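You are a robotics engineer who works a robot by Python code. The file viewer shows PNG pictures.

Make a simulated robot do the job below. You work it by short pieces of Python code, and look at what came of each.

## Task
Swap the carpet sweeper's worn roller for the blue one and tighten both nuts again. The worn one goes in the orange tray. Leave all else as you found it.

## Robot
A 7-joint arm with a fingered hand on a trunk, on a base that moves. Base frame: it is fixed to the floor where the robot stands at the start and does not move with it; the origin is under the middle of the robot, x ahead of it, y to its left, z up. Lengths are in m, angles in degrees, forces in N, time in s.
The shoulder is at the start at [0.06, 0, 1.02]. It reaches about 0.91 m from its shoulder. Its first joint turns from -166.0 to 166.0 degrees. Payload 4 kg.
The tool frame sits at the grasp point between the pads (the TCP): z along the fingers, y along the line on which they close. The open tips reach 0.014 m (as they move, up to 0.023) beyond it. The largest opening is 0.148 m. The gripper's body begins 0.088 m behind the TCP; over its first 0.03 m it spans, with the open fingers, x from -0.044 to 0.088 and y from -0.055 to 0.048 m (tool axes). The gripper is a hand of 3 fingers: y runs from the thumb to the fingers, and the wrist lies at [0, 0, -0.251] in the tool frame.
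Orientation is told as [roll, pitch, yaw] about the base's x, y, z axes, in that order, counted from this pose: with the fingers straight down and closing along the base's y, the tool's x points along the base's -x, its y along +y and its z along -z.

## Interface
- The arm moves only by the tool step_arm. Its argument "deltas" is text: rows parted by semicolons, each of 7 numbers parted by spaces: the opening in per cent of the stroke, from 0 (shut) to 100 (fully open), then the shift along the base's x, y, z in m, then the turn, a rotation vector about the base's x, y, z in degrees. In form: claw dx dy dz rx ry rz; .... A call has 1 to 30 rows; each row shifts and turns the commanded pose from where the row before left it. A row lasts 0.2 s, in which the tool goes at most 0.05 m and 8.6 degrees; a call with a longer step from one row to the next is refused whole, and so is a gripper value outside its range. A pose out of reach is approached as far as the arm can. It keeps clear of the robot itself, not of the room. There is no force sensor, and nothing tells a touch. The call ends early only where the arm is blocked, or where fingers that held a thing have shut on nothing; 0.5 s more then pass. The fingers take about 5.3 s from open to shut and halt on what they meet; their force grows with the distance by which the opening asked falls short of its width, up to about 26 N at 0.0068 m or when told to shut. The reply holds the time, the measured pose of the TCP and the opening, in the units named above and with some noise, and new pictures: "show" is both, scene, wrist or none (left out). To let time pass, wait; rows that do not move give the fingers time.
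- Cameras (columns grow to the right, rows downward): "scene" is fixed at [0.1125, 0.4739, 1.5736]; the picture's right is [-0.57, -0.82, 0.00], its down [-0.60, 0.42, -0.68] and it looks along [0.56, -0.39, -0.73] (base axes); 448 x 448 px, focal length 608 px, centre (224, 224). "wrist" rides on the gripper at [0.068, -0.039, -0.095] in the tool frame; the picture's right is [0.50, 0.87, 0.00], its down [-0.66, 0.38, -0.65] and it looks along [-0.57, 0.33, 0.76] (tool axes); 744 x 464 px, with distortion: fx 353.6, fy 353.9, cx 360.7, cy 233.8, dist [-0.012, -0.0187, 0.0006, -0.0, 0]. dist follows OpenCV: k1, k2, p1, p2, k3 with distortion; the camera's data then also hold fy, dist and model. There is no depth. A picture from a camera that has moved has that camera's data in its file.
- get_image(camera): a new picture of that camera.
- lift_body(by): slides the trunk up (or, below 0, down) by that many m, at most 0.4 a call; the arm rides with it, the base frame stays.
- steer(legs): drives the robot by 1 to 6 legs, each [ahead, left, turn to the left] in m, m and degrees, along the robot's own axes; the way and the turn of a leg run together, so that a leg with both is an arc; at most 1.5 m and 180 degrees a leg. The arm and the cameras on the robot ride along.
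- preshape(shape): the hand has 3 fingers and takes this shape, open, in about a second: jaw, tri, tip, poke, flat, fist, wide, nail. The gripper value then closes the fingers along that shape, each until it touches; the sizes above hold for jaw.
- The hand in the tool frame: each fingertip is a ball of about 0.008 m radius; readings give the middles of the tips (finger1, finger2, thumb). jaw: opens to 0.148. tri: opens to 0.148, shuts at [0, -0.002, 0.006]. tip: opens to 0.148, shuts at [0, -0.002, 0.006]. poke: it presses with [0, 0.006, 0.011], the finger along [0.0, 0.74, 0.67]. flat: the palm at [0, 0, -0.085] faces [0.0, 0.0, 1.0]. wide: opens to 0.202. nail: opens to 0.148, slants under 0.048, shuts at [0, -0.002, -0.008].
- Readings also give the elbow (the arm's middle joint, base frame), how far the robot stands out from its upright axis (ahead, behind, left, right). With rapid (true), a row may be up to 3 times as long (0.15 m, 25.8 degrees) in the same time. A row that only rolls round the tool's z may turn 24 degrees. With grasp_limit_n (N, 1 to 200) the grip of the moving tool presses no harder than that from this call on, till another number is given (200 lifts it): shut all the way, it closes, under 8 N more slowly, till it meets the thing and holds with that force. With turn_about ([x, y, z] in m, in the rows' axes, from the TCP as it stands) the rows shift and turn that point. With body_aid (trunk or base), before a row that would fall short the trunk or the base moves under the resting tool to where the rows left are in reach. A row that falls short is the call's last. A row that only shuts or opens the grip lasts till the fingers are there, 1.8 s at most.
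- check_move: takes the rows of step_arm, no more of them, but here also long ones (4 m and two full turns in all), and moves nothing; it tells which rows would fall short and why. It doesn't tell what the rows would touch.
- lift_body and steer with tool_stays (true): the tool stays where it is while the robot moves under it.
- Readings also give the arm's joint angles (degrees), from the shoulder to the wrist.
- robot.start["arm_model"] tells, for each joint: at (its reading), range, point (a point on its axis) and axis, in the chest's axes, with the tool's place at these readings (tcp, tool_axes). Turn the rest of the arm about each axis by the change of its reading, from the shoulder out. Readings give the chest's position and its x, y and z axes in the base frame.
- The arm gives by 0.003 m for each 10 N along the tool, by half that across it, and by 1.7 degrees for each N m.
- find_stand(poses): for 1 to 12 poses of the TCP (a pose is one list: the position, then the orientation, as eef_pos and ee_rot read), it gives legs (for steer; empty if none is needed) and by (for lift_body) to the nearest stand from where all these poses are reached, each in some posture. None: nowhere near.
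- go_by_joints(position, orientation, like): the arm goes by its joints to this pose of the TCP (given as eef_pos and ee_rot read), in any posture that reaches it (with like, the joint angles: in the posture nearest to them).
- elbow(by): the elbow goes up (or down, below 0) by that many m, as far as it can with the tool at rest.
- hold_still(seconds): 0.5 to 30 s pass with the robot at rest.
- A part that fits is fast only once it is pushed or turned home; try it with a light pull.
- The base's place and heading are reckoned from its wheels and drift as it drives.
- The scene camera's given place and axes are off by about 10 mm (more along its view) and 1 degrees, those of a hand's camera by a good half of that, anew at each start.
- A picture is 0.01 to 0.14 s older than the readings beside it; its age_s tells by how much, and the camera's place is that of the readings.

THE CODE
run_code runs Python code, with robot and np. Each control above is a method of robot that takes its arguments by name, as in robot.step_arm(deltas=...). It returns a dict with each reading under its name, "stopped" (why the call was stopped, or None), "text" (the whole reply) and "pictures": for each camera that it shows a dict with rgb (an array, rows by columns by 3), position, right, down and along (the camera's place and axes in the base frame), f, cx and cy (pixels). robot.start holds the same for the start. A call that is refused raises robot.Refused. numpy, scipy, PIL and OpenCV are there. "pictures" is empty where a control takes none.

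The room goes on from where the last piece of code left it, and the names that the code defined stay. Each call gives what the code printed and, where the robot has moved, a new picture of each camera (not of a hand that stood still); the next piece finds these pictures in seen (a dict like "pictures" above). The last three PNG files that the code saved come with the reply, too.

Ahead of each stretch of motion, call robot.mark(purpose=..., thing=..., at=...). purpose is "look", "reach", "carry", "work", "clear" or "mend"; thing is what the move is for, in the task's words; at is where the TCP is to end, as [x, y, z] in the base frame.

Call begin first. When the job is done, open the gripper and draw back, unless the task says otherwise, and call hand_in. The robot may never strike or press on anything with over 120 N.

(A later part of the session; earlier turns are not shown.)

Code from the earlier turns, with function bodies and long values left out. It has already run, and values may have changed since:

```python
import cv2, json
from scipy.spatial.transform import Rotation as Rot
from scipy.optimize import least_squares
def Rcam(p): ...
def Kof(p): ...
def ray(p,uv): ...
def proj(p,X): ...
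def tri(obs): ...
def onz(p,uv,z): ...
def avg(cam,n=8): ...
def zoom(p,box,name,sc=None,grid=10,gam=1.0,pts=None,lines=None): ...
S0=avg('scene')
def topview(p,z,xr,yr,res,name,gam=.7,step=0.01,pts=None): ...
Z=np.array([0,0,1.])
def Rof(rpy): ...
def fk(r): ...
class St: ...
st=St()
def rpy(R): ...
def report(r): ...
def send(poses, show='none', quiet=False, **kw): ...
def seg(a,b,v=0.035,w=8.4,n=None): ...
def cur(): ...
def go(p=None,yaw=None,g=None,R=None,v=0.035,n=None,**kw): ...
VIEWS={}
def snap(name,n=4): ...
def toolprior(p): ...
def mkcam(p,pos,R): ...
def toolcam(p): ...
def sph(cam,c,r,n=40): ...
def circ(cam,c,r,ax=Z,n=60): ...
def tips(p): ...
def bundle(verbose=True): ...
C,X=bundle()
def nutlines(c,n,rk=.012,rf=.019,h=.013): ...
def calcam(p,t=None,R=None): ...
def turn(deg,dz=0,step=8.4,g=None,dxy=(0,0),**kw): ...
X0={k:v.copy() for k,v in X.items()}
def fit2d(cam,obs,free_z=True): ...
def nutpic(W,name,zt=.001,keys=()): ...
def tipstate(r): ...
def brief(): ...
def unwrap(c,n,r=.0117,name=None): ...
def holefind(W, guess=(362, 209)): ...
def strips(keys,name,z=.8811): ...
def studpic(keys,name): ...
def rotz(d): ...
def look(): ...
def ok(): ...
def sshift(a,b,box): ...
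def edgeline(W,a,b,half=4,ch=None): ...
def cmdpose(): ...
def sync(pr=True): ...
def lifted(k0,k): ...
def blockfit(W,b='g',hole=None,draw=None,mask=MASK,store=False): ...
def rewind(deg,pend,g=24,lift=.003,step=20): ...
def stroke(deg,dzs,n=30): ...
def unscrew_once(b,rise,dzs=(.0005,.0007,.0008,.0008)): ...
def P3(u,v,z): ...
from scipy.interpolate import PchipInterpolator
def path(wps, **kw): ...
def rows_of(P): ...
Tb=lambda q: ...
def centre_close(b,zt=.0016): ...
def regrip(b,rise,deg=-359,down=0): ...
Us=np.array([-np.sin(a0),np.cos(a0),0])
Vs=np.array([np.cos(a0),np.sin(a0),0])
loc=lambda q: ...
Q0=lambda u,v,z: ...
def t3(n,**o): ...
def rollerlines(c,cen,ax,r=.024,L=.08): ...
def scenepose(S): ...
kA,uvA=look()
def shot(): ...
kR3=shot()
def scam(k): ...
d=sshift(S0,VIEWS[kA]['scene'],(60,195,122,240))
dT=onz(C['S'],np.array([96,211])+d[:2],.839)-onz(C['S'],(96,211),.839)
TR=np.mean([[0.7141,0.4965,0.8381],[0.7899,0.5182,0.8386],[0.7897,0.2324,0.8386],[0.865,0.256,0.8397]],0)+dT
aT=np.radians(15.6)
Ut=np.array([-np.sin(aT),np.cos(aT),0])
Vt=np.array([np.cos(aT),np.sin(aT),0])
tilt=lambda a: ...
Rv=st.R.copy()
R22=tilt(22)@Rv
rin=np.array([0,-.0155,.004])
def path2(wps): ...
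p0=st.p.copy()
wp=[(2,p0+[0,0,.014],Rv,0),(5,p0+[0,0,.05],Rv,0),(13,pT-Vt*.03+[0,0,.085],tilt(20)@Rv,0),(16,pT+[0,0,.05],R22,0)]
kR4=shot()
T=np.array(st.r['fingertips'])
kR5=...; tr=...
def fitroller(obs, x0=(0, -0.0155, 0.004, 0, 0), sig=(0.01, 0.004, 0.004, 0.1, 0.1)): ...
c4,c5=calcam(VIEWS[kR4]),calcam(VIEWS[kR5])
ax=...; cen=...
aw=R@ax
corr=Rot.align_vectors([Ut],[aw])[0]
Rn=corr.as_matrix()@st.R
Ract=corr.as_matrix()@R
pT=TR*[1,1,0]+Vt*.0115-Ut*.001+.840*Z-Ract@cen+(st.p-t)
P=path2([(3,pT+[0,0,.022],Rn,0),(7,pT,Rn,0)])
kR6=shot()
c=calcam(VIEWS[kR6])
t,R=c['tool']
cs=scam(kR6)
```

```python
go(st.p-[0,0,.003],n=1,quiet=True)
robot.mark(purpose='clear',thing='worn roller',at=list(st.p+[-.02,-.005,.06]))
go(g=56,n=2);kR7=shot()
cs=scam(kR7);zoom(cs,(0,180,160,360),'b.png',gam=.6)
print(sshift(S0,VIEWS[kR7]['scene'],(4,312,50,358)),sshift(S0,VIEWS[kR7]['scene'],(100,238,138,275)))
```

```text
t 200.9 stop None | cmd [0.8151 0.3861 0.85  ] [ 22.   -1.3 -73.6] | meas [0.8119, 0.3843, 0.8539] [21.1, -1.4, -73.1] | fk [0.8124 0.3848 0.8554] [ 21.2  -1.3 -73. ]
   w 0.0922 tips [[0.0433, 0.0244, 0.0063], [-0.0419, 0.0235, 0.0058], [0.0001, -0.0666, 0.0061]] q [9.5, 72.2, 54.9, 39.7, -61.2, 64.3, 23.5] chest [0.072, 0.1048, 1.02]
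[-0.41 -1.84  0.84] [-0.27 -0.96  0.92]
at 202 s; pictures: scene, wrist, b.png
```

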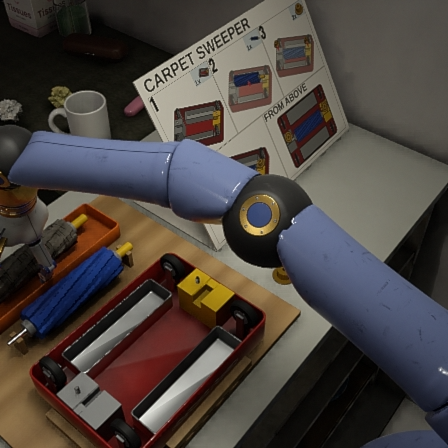

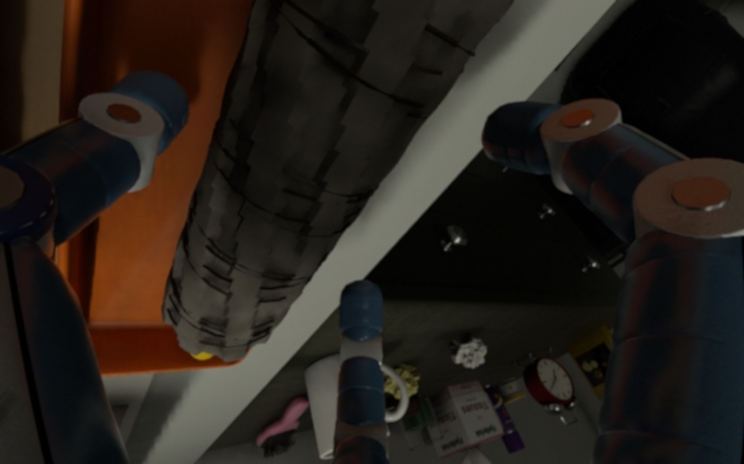

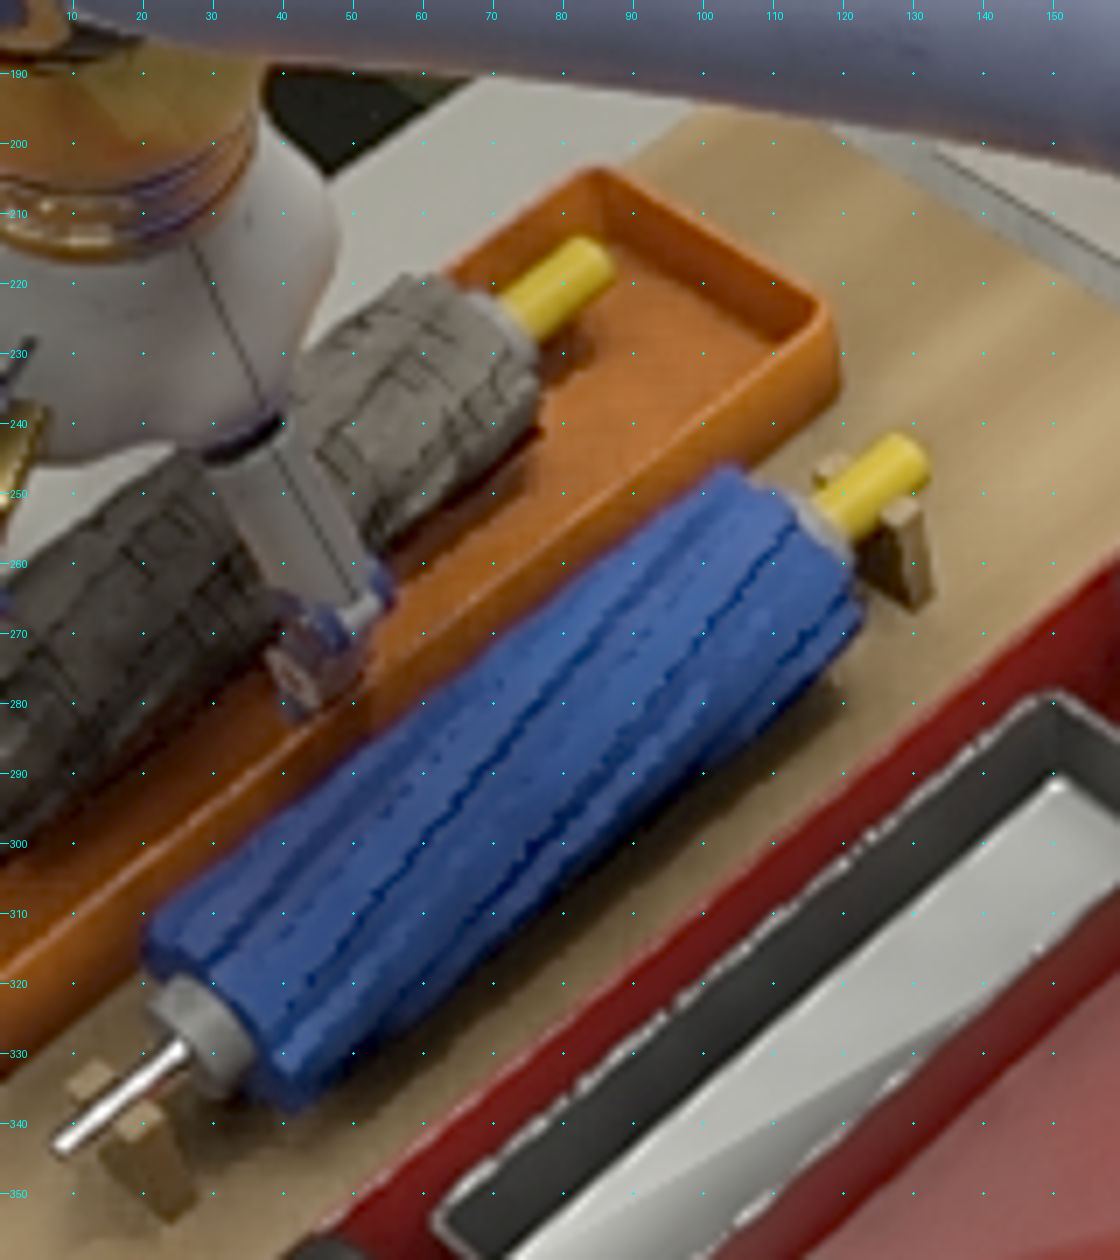

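```python
print(st.r['text']);sync()
cs=C['S']
bs=onz(cs,np.array([8.5,345])+[-.4,-1.8],.8438)+(X0['steel']-onz(cs,(8.5,345),.8438));by=onz(cs,np.array([130,246])+[-.3,-.95],.8438)+(np.array([0.7246,0.2348,0.8438])-onz(cs,(130,246),.8438))
BC=(bs+by)/2;Ub=(bs-by)/np.linalg.norm(bs-by);Vb=np.cross(Ub,Z);yawB=np.degrees(np.arctan2(Vb[1],Vb[0]));print(bs,by,BC,yawB)
PBl=BC+Vb*.0105+[0,0,.0035]
robot.mark(purpose='reach',thing='blue roller',at=list(PBl))
p0=st.p.copy();Rb=Rof([0,0,yawB-90-.8])
P=path2([(2,p0+[0,0,.014],st.R,56),(5,p0+[-.004,-.001,.062],st.R,58),(11,PBl+[0,0,.07],Rb,58)]);print(robot.check_move(deltas=rows_of(P))['text'])
send(P);kB0=shot();c=calcam(VIEWS[kB0])
zoom(c,(0,0,744,464),'a.png',sc=2,gam=.6,grid=40,lines=rollerlines(c,BC,Ub,.0245,.078))
```

```text
time_s: 200.9
eef_pos: [0.8119, 0.3843, 0.8539]
ee_rot: [21.1, -1.4, -73.1]
gripper_width: 0.0922
shape: jaw
fingertips: [[0.0433, 0.0244, 0.0063], [-0.0419, 0.0235, 0.0058], [0.0001, -0.0666, 0.0061]]
joint angles: [9.5, 72.2, 54.9, 39.7, -61.2, 64.3, 23.5]
elbow: [0.4503, 0.1903, 1.1044]
joints allow a turn about the tool's z of: [150.0, -200.0]
trunk travel left (down, up): [-0.455, 0.135]
robot x, y, heading: [0.0706, 0.104, 15.9]
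stands out: [0.827, 0.327, 0.339, 0.321]
chest position: [0.072, 0.1048, 1.02]
chest axes: [[0.9623, 0.272, 0.0008], [-0.272, 0.9623, 0.0], [-0.0007, -0.0002, 1.0]]
   sync [0.5 0.  0.4]
[0.6605 0.4565 0.8438] [0.7266 0.2342 0.8438] [0.6935 0.3454 0.8438] 16.571986822870517
every row is in reach
fingertips at the last pose, as now bent (base frame): [[0.715, 0.397, 0.911], [0.738, 0.315, 0.911], [0.64, 0.33, 0.911]]
t 207.6 stop None | cmd [0.7036 0.3484 0.9173] [  0.    0.  -74.2] | meas [0.7022, 0.3479, 0.9167] [0.2, -0.2, -73.3] | fk [0.7022 0.3486 0.9182] [  0.2  -0.2 -73.3]
   w 0.0859 tips [[0.044, 0.0259, 0.0056], [-0.0442, 0.0252, 0.0062], [-0.0001, -0.0508, 0.0062]] q [15.1, 63.3, 60.6, 48.3, -51.4, 88.3, 24.6] chest [0.0729, 0.1051, 1.02]
at 208 s; pictures: scene, wrist, a.png
```

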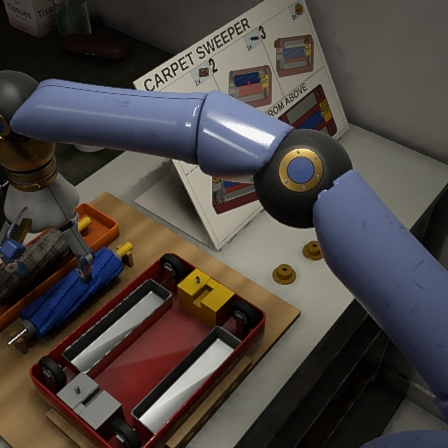

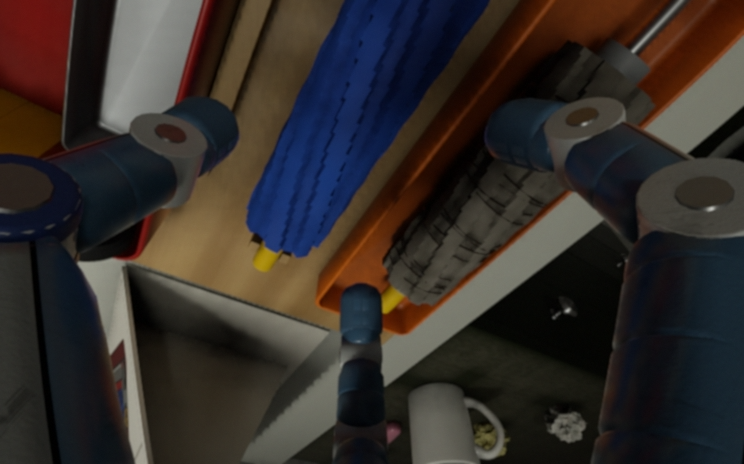

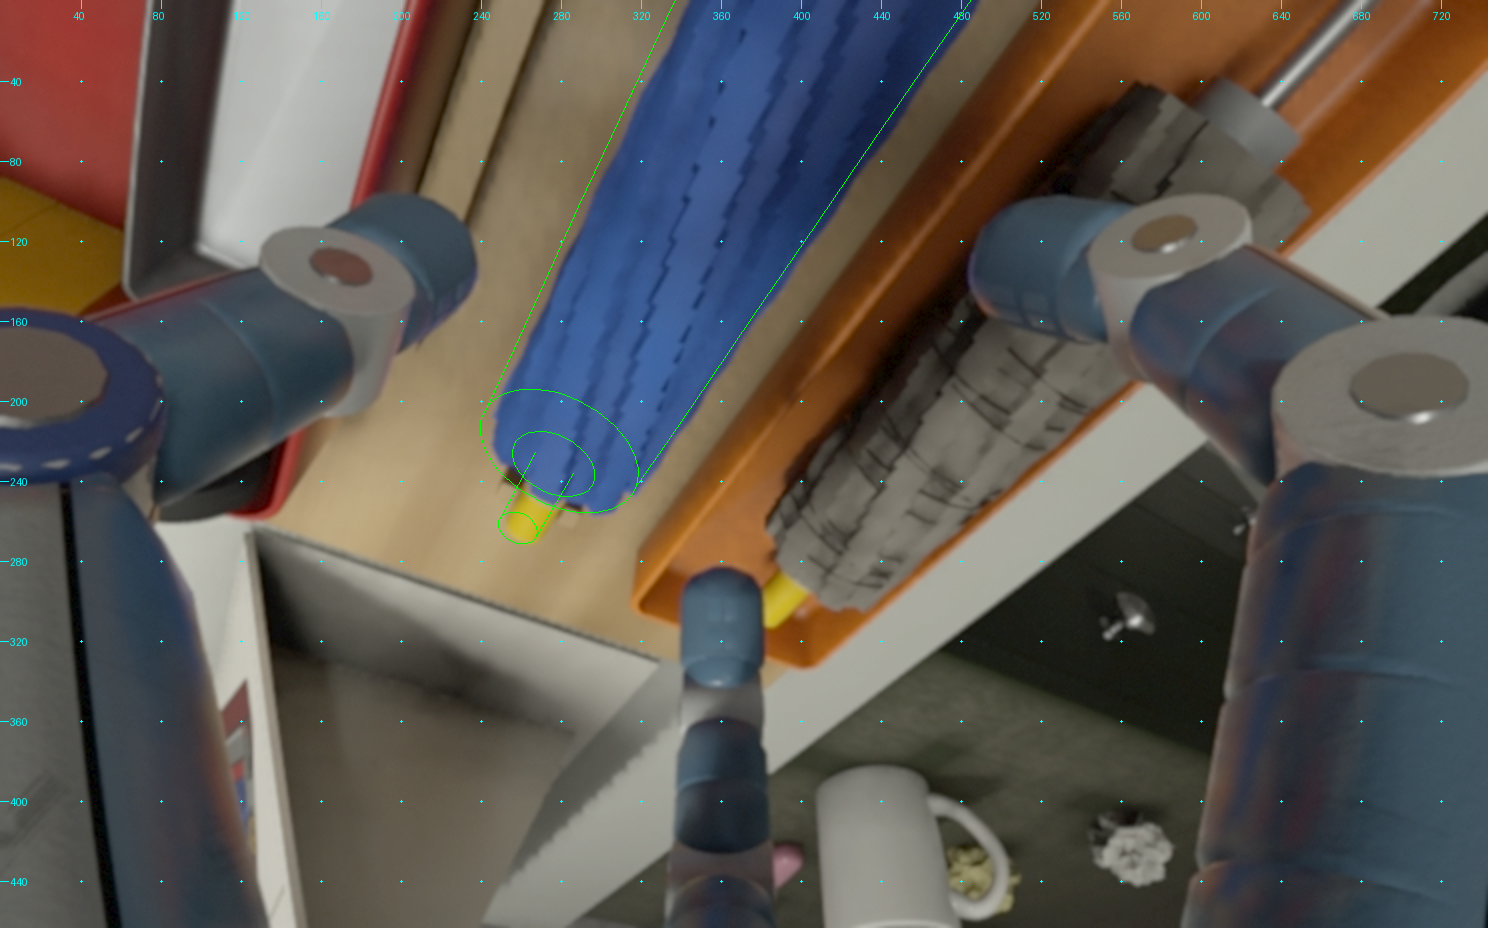

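```python
def bluesil(W,rows):
    g=W['rgb'].astype(float);m=(g[...,2]>2.0*g[...,0]+4)&(g[...,2]>1.9*g[...,1]+2);m=cv2.morphologyEx(m.astype(np.uint8),cv2.MORPH_CLOSE,np.ones((7,7)))
    n,lab,stt,_=cv2.connectedComponentsWithStats(m);i=1+stt[1:,4].argmax();m=lab==i;L=[];Rr=[]
    for v in rows:
        u=np.where(m[v])[0]
        if len(u):L.append((u.min()-.5,v));Rr.append((u.max()+.5,v))
    return np.array(L),np.array(Rr)
L,Rr=bluesil(VIEWS[kB0],range(2,196,4))
def offs(c,P,cen,ax):
    o=[]
    for uv in P:
        p,w=ray(c,uv);n=np.cross(ax,w);n/=np.linalg.norm(n);o.append((p-cen)@n)
    return np.array(o)
a,b=offs(c,L,BC,Ub),offs(c,Rr,BC,Ub);print(a.mean(),b.mean(),'mid',(a.mean()+b.mean())/2,'r',(a.mean()-b.mean())/2)
for uv in[(548,0),(440,141),(322,292)]:print('tray rim',(onz(c,uv,.839)-BC)@Vb)
for uv in[(211,0),(186,90),(140,250)]:print('sweeper wall',[round((onz(c,uv,z)-BC)@Vb,4) for z in(.855,.862)])
print('yellow tip',tri([(C['S'],np.array((129.7,245.05))),(c,np.array((261.5,264)))]))
zoom(c,(200,0,560,330),'a.png',gam=.6,grid=20,pts=np.r_[L,Rr])
zoom(VIEWS['W10'],(630,20,744,170),'b.png',gam=.6)
zoom(scam(kB0),(165,255,245,335),'c.png',gam=.7)
```

```text
0.02148116419526865 -0.025438826497116207 mid -0.001978831150923779 r 0.023459995346192426
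tray rim 0.0489441069146956
tray rim 0.05005367322041941
tray rim 0.050729707714769784
sweeper wall [np.float64(-0.0642), np.float64(-0.0624)]
sweeper wall [np.float64(-0.0643), np.float64(-0.0625)]
sweeper wall [np.float64(-0.0666), np.float64(-0.0647)]
yellow tip (array([0.7278, 0.2343, 0.8422]), [array([-0.1, -1. ]), array([-0.4, -2.4])])
at 208 s; pictures: a.png, b.png, c.png
```

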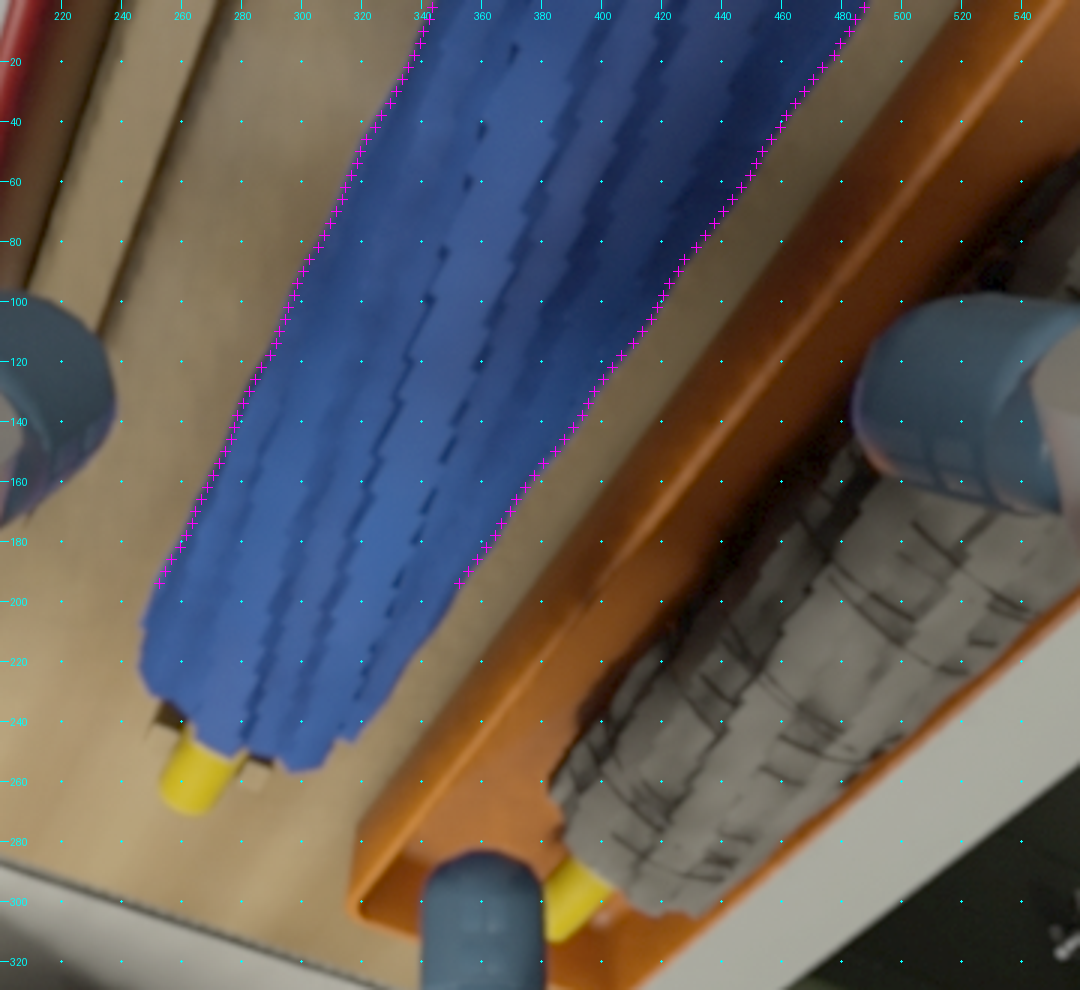

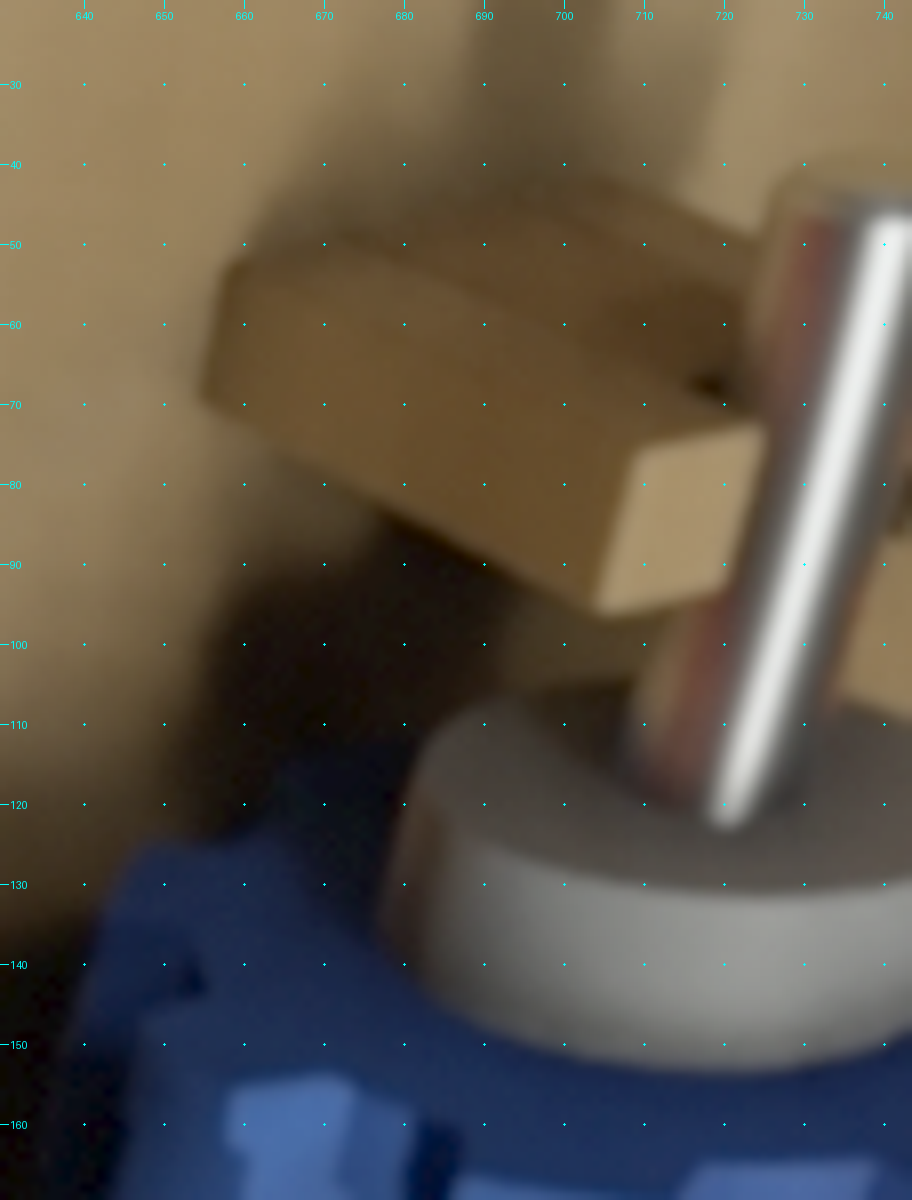

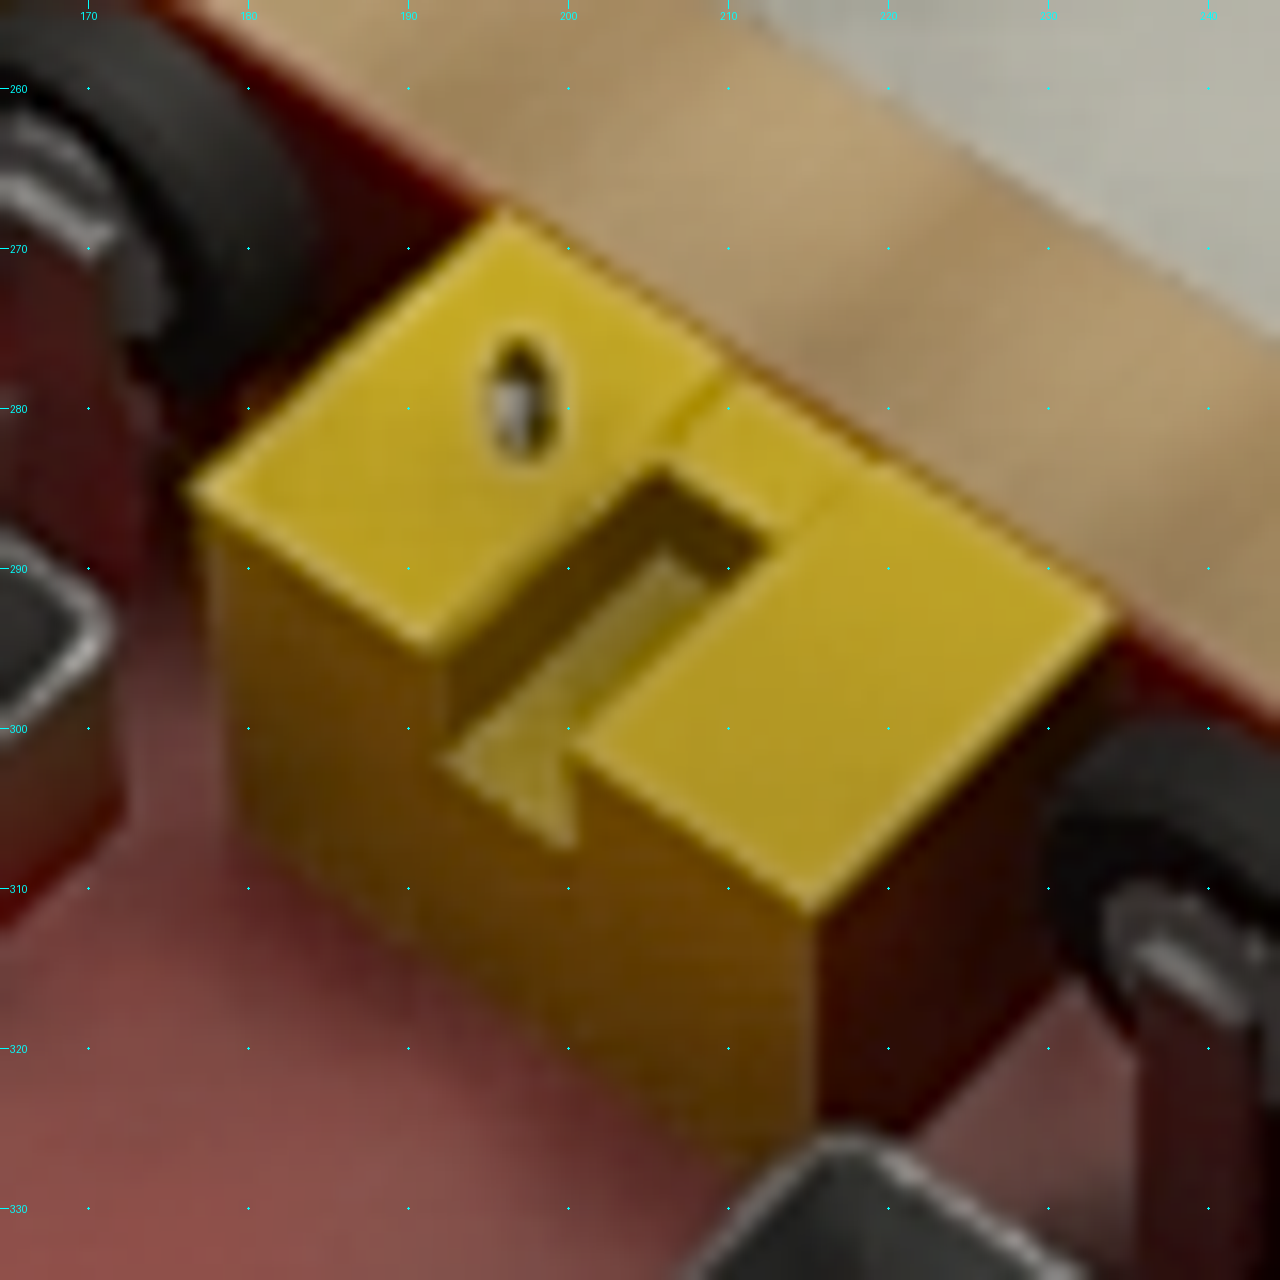

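```python
sync();BC2=BC+Vb*.002;BC2[2]=.8432
e=(st.p-c['tool'][0])*.6;print(e)
PBl=BC2+Vb*.0105+[0,0,.003]+e
send(path2([(3,PBl+[0,0,.025],Rb,55),(7,PBl,Rb,55)]));kB1=shot();c=calcam(VIEWS[kB1])
L,Rr=bluesil(VIEWS[kB1],list(range(2,90,4))+list(range(190,270,4)))
a,b=offs(c,L,BC2,Ub),offs(c,Rr,BC2,Ub);print('mid',(a.mean()+b.mean())/2,'r',(a.mean()-b.mean())/2,'tool-axis',(c['tool'][0]-BC2)@Vb,(c['tool'][0]-BC2)@Ub,c['tool'][0][2]-BC2[2])
zoom(c,(0,0,744,464),'a.png',sc=2,gam=.6,grid=40,lines=rollerlines(c,BC2,Ub,.0235,.078),pts=np.r_[L,Rr])
```

```text
sync [-0.8  0.1 -0.4]
[ 0.0004  0.0003 -0.0002]
t 209.5 stop None | cmd [0.7059 0.3492 0.846 ] [  0.    0.  -74.2] | meas [0.7061, 0.3503, 0.8457] [0.1, -0.2, -73.3] | fk [0.7062 0.3498 0.8464] [  0.1  -0.2 -73.4]
   w 0.0815 tips [[0.0424, 0.0236, 0.0062], [-0.0424, 0.0233, 0.0055], [-0.0001, -0.0493, 0.0057]] q [15.7, 67.7, 57.2, 52.7, -52.3, 80.3, 26.2] chest [0.0728, 0.1051, 1.02]
mid -0.0006151573455237883 r 0.023647685096836936 tool-axis 0.011371558020432736 0.0011059501059369518 0.0025583809128923996
at 209 s; pictures: scene, wrist, a.png
```

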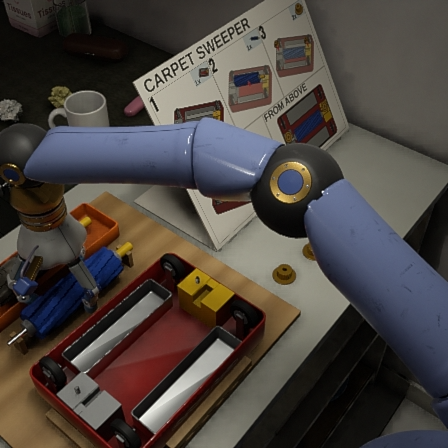

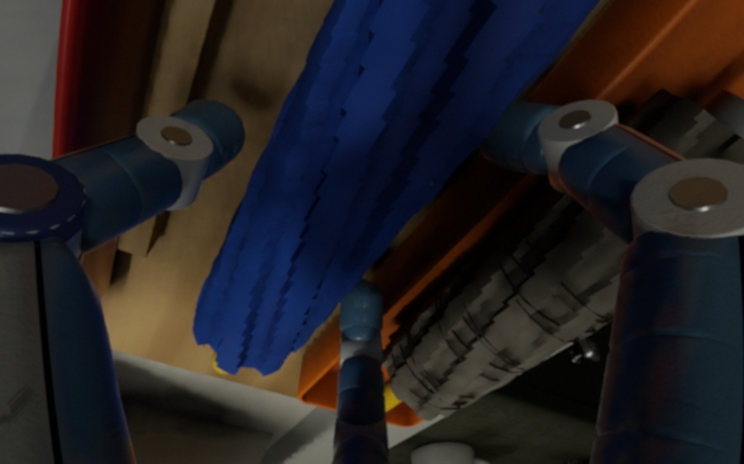

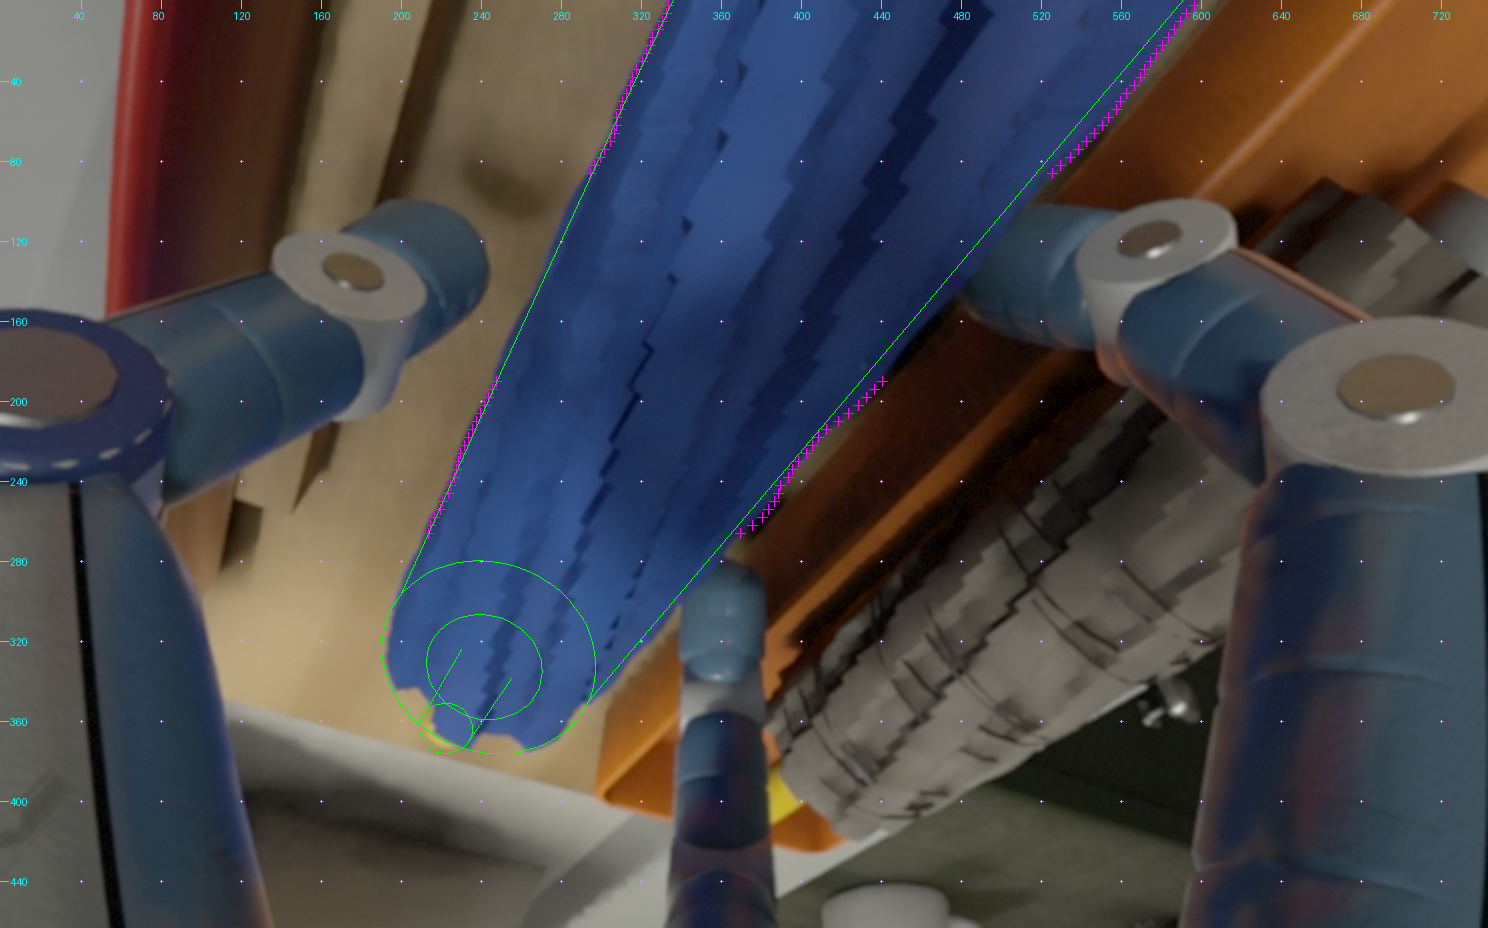

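```python
p0=st.p.copy();p1=p0-Vb*.002-Ub*.0007
send([(39,p0+(p1-p0)*f,st.R) for f in(.1,.2,.4,.7,1,1)],grasp_limit_n=8);brief();kB2=shot();c=calcam(VIEWS[kB2])
zoom(c,(0,0,744,464),'a.png',sc=2,gam=.6,grid=40,lines=rollerlines(c,BC2,Ub,.0235,.078))
zoom(scam(kB2),(0,220,150,360),'b.png',gam=.6)
```

```text
t 212.0 stop None | cmd [0.7042 0.348  0.846 ] [  0.    0.  -74.2] | meas [0.7056, 0.3484, 0.8459] [0.2, -0.2, -73.4] | fk [0.7057 0.3483 0.8455] [  0.1  -0.2 -73.4]
   w 0.0593 tips [[0.0299, 0.0189, 0.0052], [-0.0288, 0.019, 0.0058], [-0.0003, -0.0387, 0.0063]] q [16.3, 67.3, 57.2, 53.9, -52.2, 79.8, 26.6] chest [0.0739, 0.1055, 1.0196]
yaw -74 (-73.4) z 0.8460 err [ 1.4  0.4 -0.3] w 0.0593 rad [35.4 34.5 38.7] ang [ 2. -3. -0.] z [5.2 5.8 6.3] j3,j7 57.2 26.6
at 212 s; pictures: scene, wrist, a.png, b.png
```

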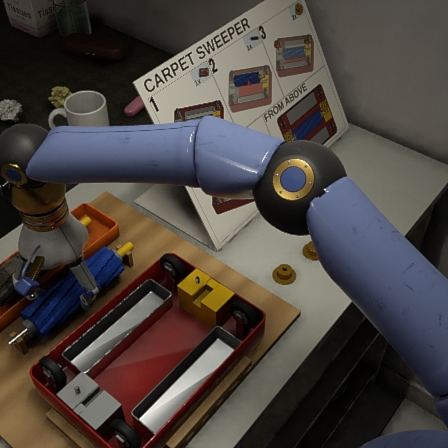

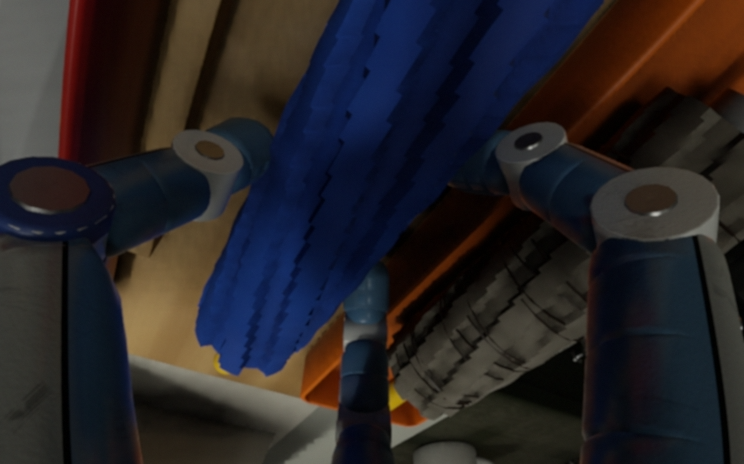

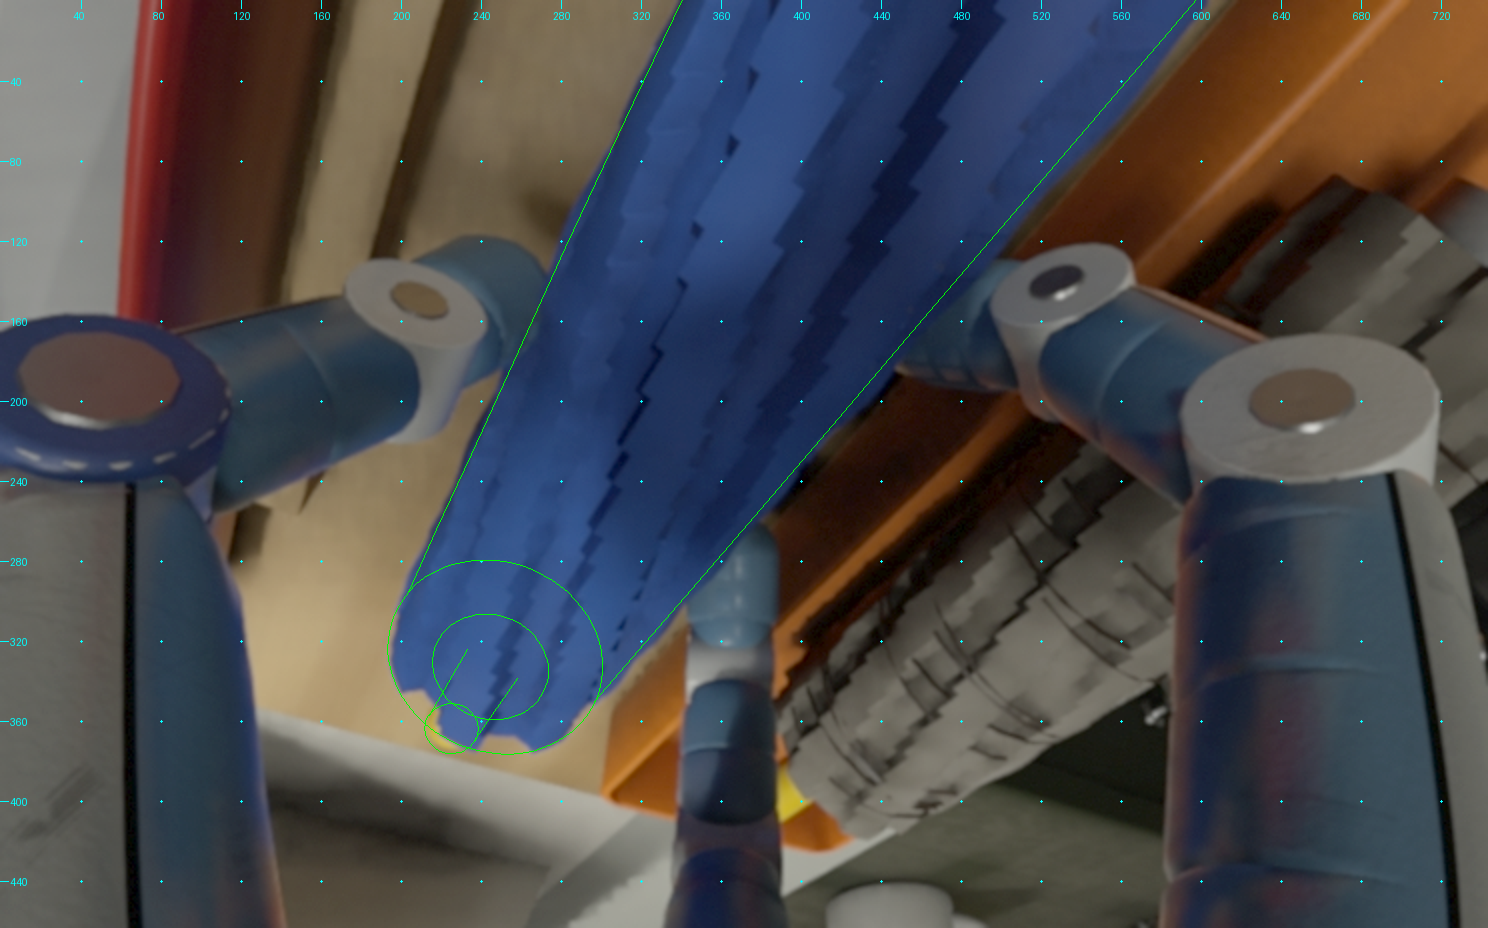

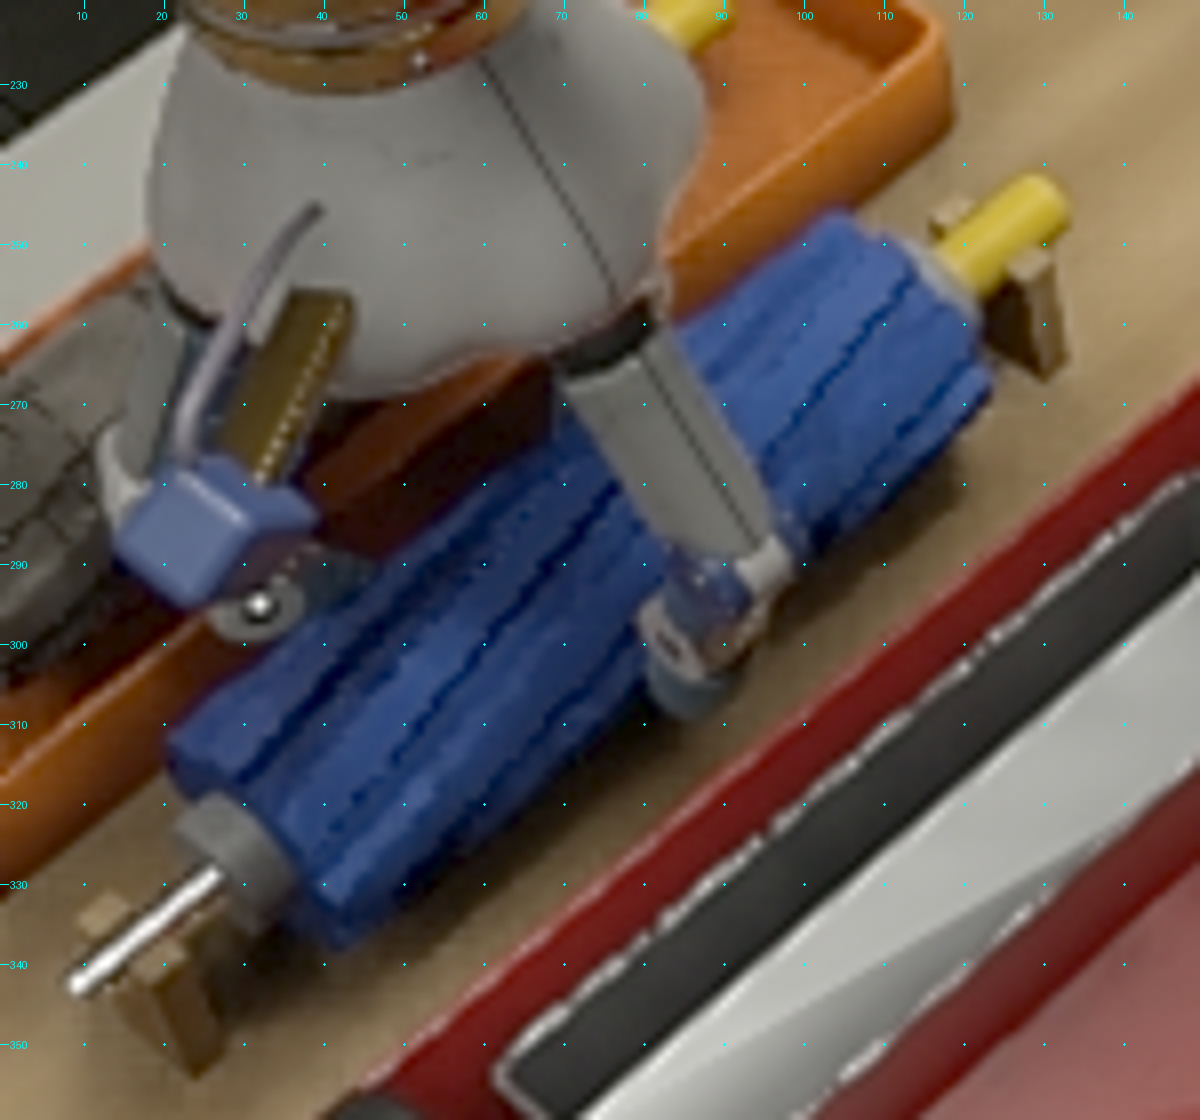

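```python
Ts,da=scenepose(VIEWS[kB2]['scene']);yawS=16.82+da;Ur=rotz(da)@Us;Vr=rotz(da)@Vs
sync()
robot.mark(purpose='carry',thing='blue roller',at=list(Ts(Q0(0,.0105,.862))))
p0=st.p+[.001,.0003,0]
send([(39,p0+[0,0,dz],st.R) for dz in(.002,.006,.012,.02)]);kB3=shot()
d=sshift(VIEWS[kB2],VIEWS[kB3],(280,140,400,260));print(d)
if abs(d[0])<8 and abs(d[1])<6:
    p0=st.p.copy();pS=Ts(Q0(0,.0105,.892));RS=rotz(yawS-yawB)@st.R
    send(path2([(3,p0+[0,0,.052],st.R,39),(8,pS+Vr*.012+[0,0,.03],RS,39),(11,pS,RS,39)]));kB4=shot()
    print(sshift(VIEWS[kB2],VIEWS[kB4],(280,140,400,260)))
    c=calcam(VIEWS[kB4]);t,R=c['tool'];rin=np.array([0,-.0098,.0027])
    zoom(c,(0,0,744,464),'a.png',sc=2,gam=.6,grid=40,lines=rollerlines(c,t+R@rin,R[:,0],.0235,.078),pts=proj(c,[Ts(X0[q]) for q in X0 if q[0]=='y']))
    cs=scam(kB4);zoom(cs,(40,250,250,440),'b.png',gam=.6,lines=rollerlines(cs,t+R@rin,R[:,0],.0235,.078),pts=proj(cs,[Ts(X0[q]) for q in X0 if q[1]=='_']))
```

```text
scene pose: cc [0.94, 0.98] rot -0.9 centre [0.5422 0.2993 0.8652] G [0.5279 0.4109 0.8811] Y [0.5888 0.197  0.8814]
   sync [0.4 0.1 0.5]
t 213.3 stop None | cmd [0.7056 0.3484 0.8665] [  0.    0.  -74.2] | meas [0.7052, 0.3485, 0.8656] [0.1, -0.3, -73.3] | fk [0.7066 0.3487 0.8651] [  0.1  -0.2 -73.4]
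   w 0.0593 tips [[0.0286, 0.0185, 0.0047], [-0.0279, 0.0196, 0.0056], [-0.0003, -0.0399, 0.0059]] q [15.6, 66.1, 57.3, 51.9, -51.2, 82.0, 25.6] chest [0.0736, 0.1053, 1.0196]
[-3.77 -1.89  0.94]
t 216.1 stop None | cmd [0.5523 0.3022 0.892 ] [  0.    0.  -74.9] | meas [0.5524, 0.3028, 0.8901] [-0.1, 0.1, -73.8] | fk [0.5529 0.3029 0.8909] [ -0.1   0.1 -73.8]
   w 0.0593 tips [[0.0286, 0.0185, 0.0047], [-0.0279, 0.0196, 0.0056], [-0.0003, -0.0399, 0.0059]] q [39.4, 45.3, 68.1, 101.3, -45.8, 66.5, 42.7] chest [0.0735, 0.1053, 1.0198]
Traceback (most recent call last):
  File "code63", line 11, in <module>
    print(sshift(VIEWS[kB2],VIEWS[kB4],(280,140,400,260)))
          ~~~~~~^^^^^^^^^^^^^^^^^^^^^^^^^^^^^^^^^^^^^^^^^
  File "code26", line 10, in sshift
    cc,M=cv2.findTransformECC(f(a)[y0:y1,x0:x1],f(b),M,cv2.MOTION_TRANSLATION,(3,100,1e-5),None,1)
         ~~~~~~~~~~~~~~~~~~~~^^^^^^^^^^^^^^^^^^^^^^^^^^^^^^^^^^^^^^^^^^^^^^^^^^^^^^^^^^^^^^^^^^^^^
cv2.error: OpenCV(4.12.0) /io/opencv/modules/video/src/ecc.cpp:589: error: (-7:Iterations do not converge) The algorithm stopped before its convergence. The correlation is going to be minimized. Images may be uncorrelated or non-overlapped in function 'findTransformECC'
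at 216 s; pictures: scene, wrist
```

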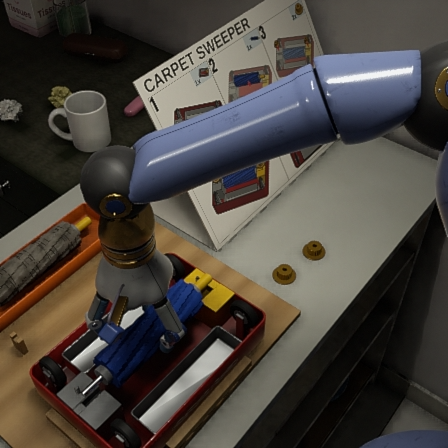

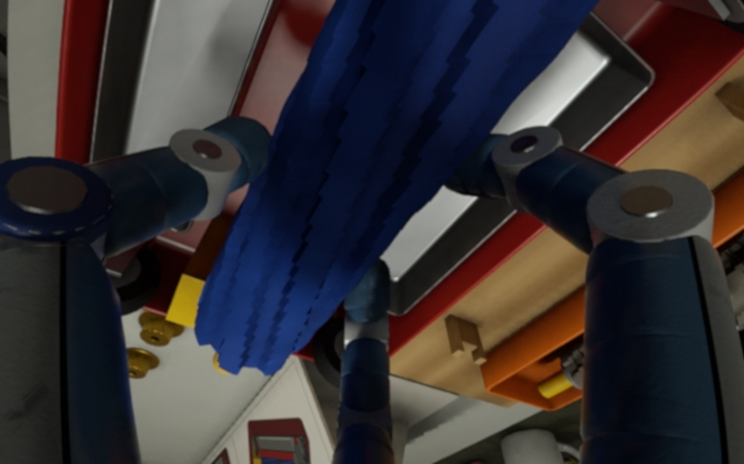

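```python
c=calcam(VIEWS[kB4]);t,R=c['tool'];rin=np.array([0,-.0105,.0027])
def slotlines(cam,T):
    o=[]
    for s,w in((1,.0045),(-1,.0075)):o.append(proj(cam,[T(Q0(s*u,v,.8652)) for u,v in((.088,-w),(.1185,-w),(.1185,w),(.088,w))]))
    return o
zoom(c,(0,0,744,464),'a.png',sc=2,gam=.6,grid=40,lines=rollerlines(c,t+R@rin,R[:,0],.0235,.078),pts=proj(c,[Ts(X0[q]) for q in X0 if q[0]=='y']))
cs=scam(kB4);zoom(cs,(40,250,250,440),'b.png',gam=.6,lines=rollerlines(cs,t+R@rin,R[:,0],.0235,.078),pts=proj(cs,[Ts(X0[q]) for q in X0 if q[1]=='_']))
cs=scam(kB2);zoom(cs,(40,250,250,440),'c.png',gam=.7,lines=slotlines(cs,Ts),pts=proj(cs,[Ts(X0[q]) for q in X0 if q[1]=='_']))
```

```text
at 216 s; pictures: a.png, b.png, c.png
```

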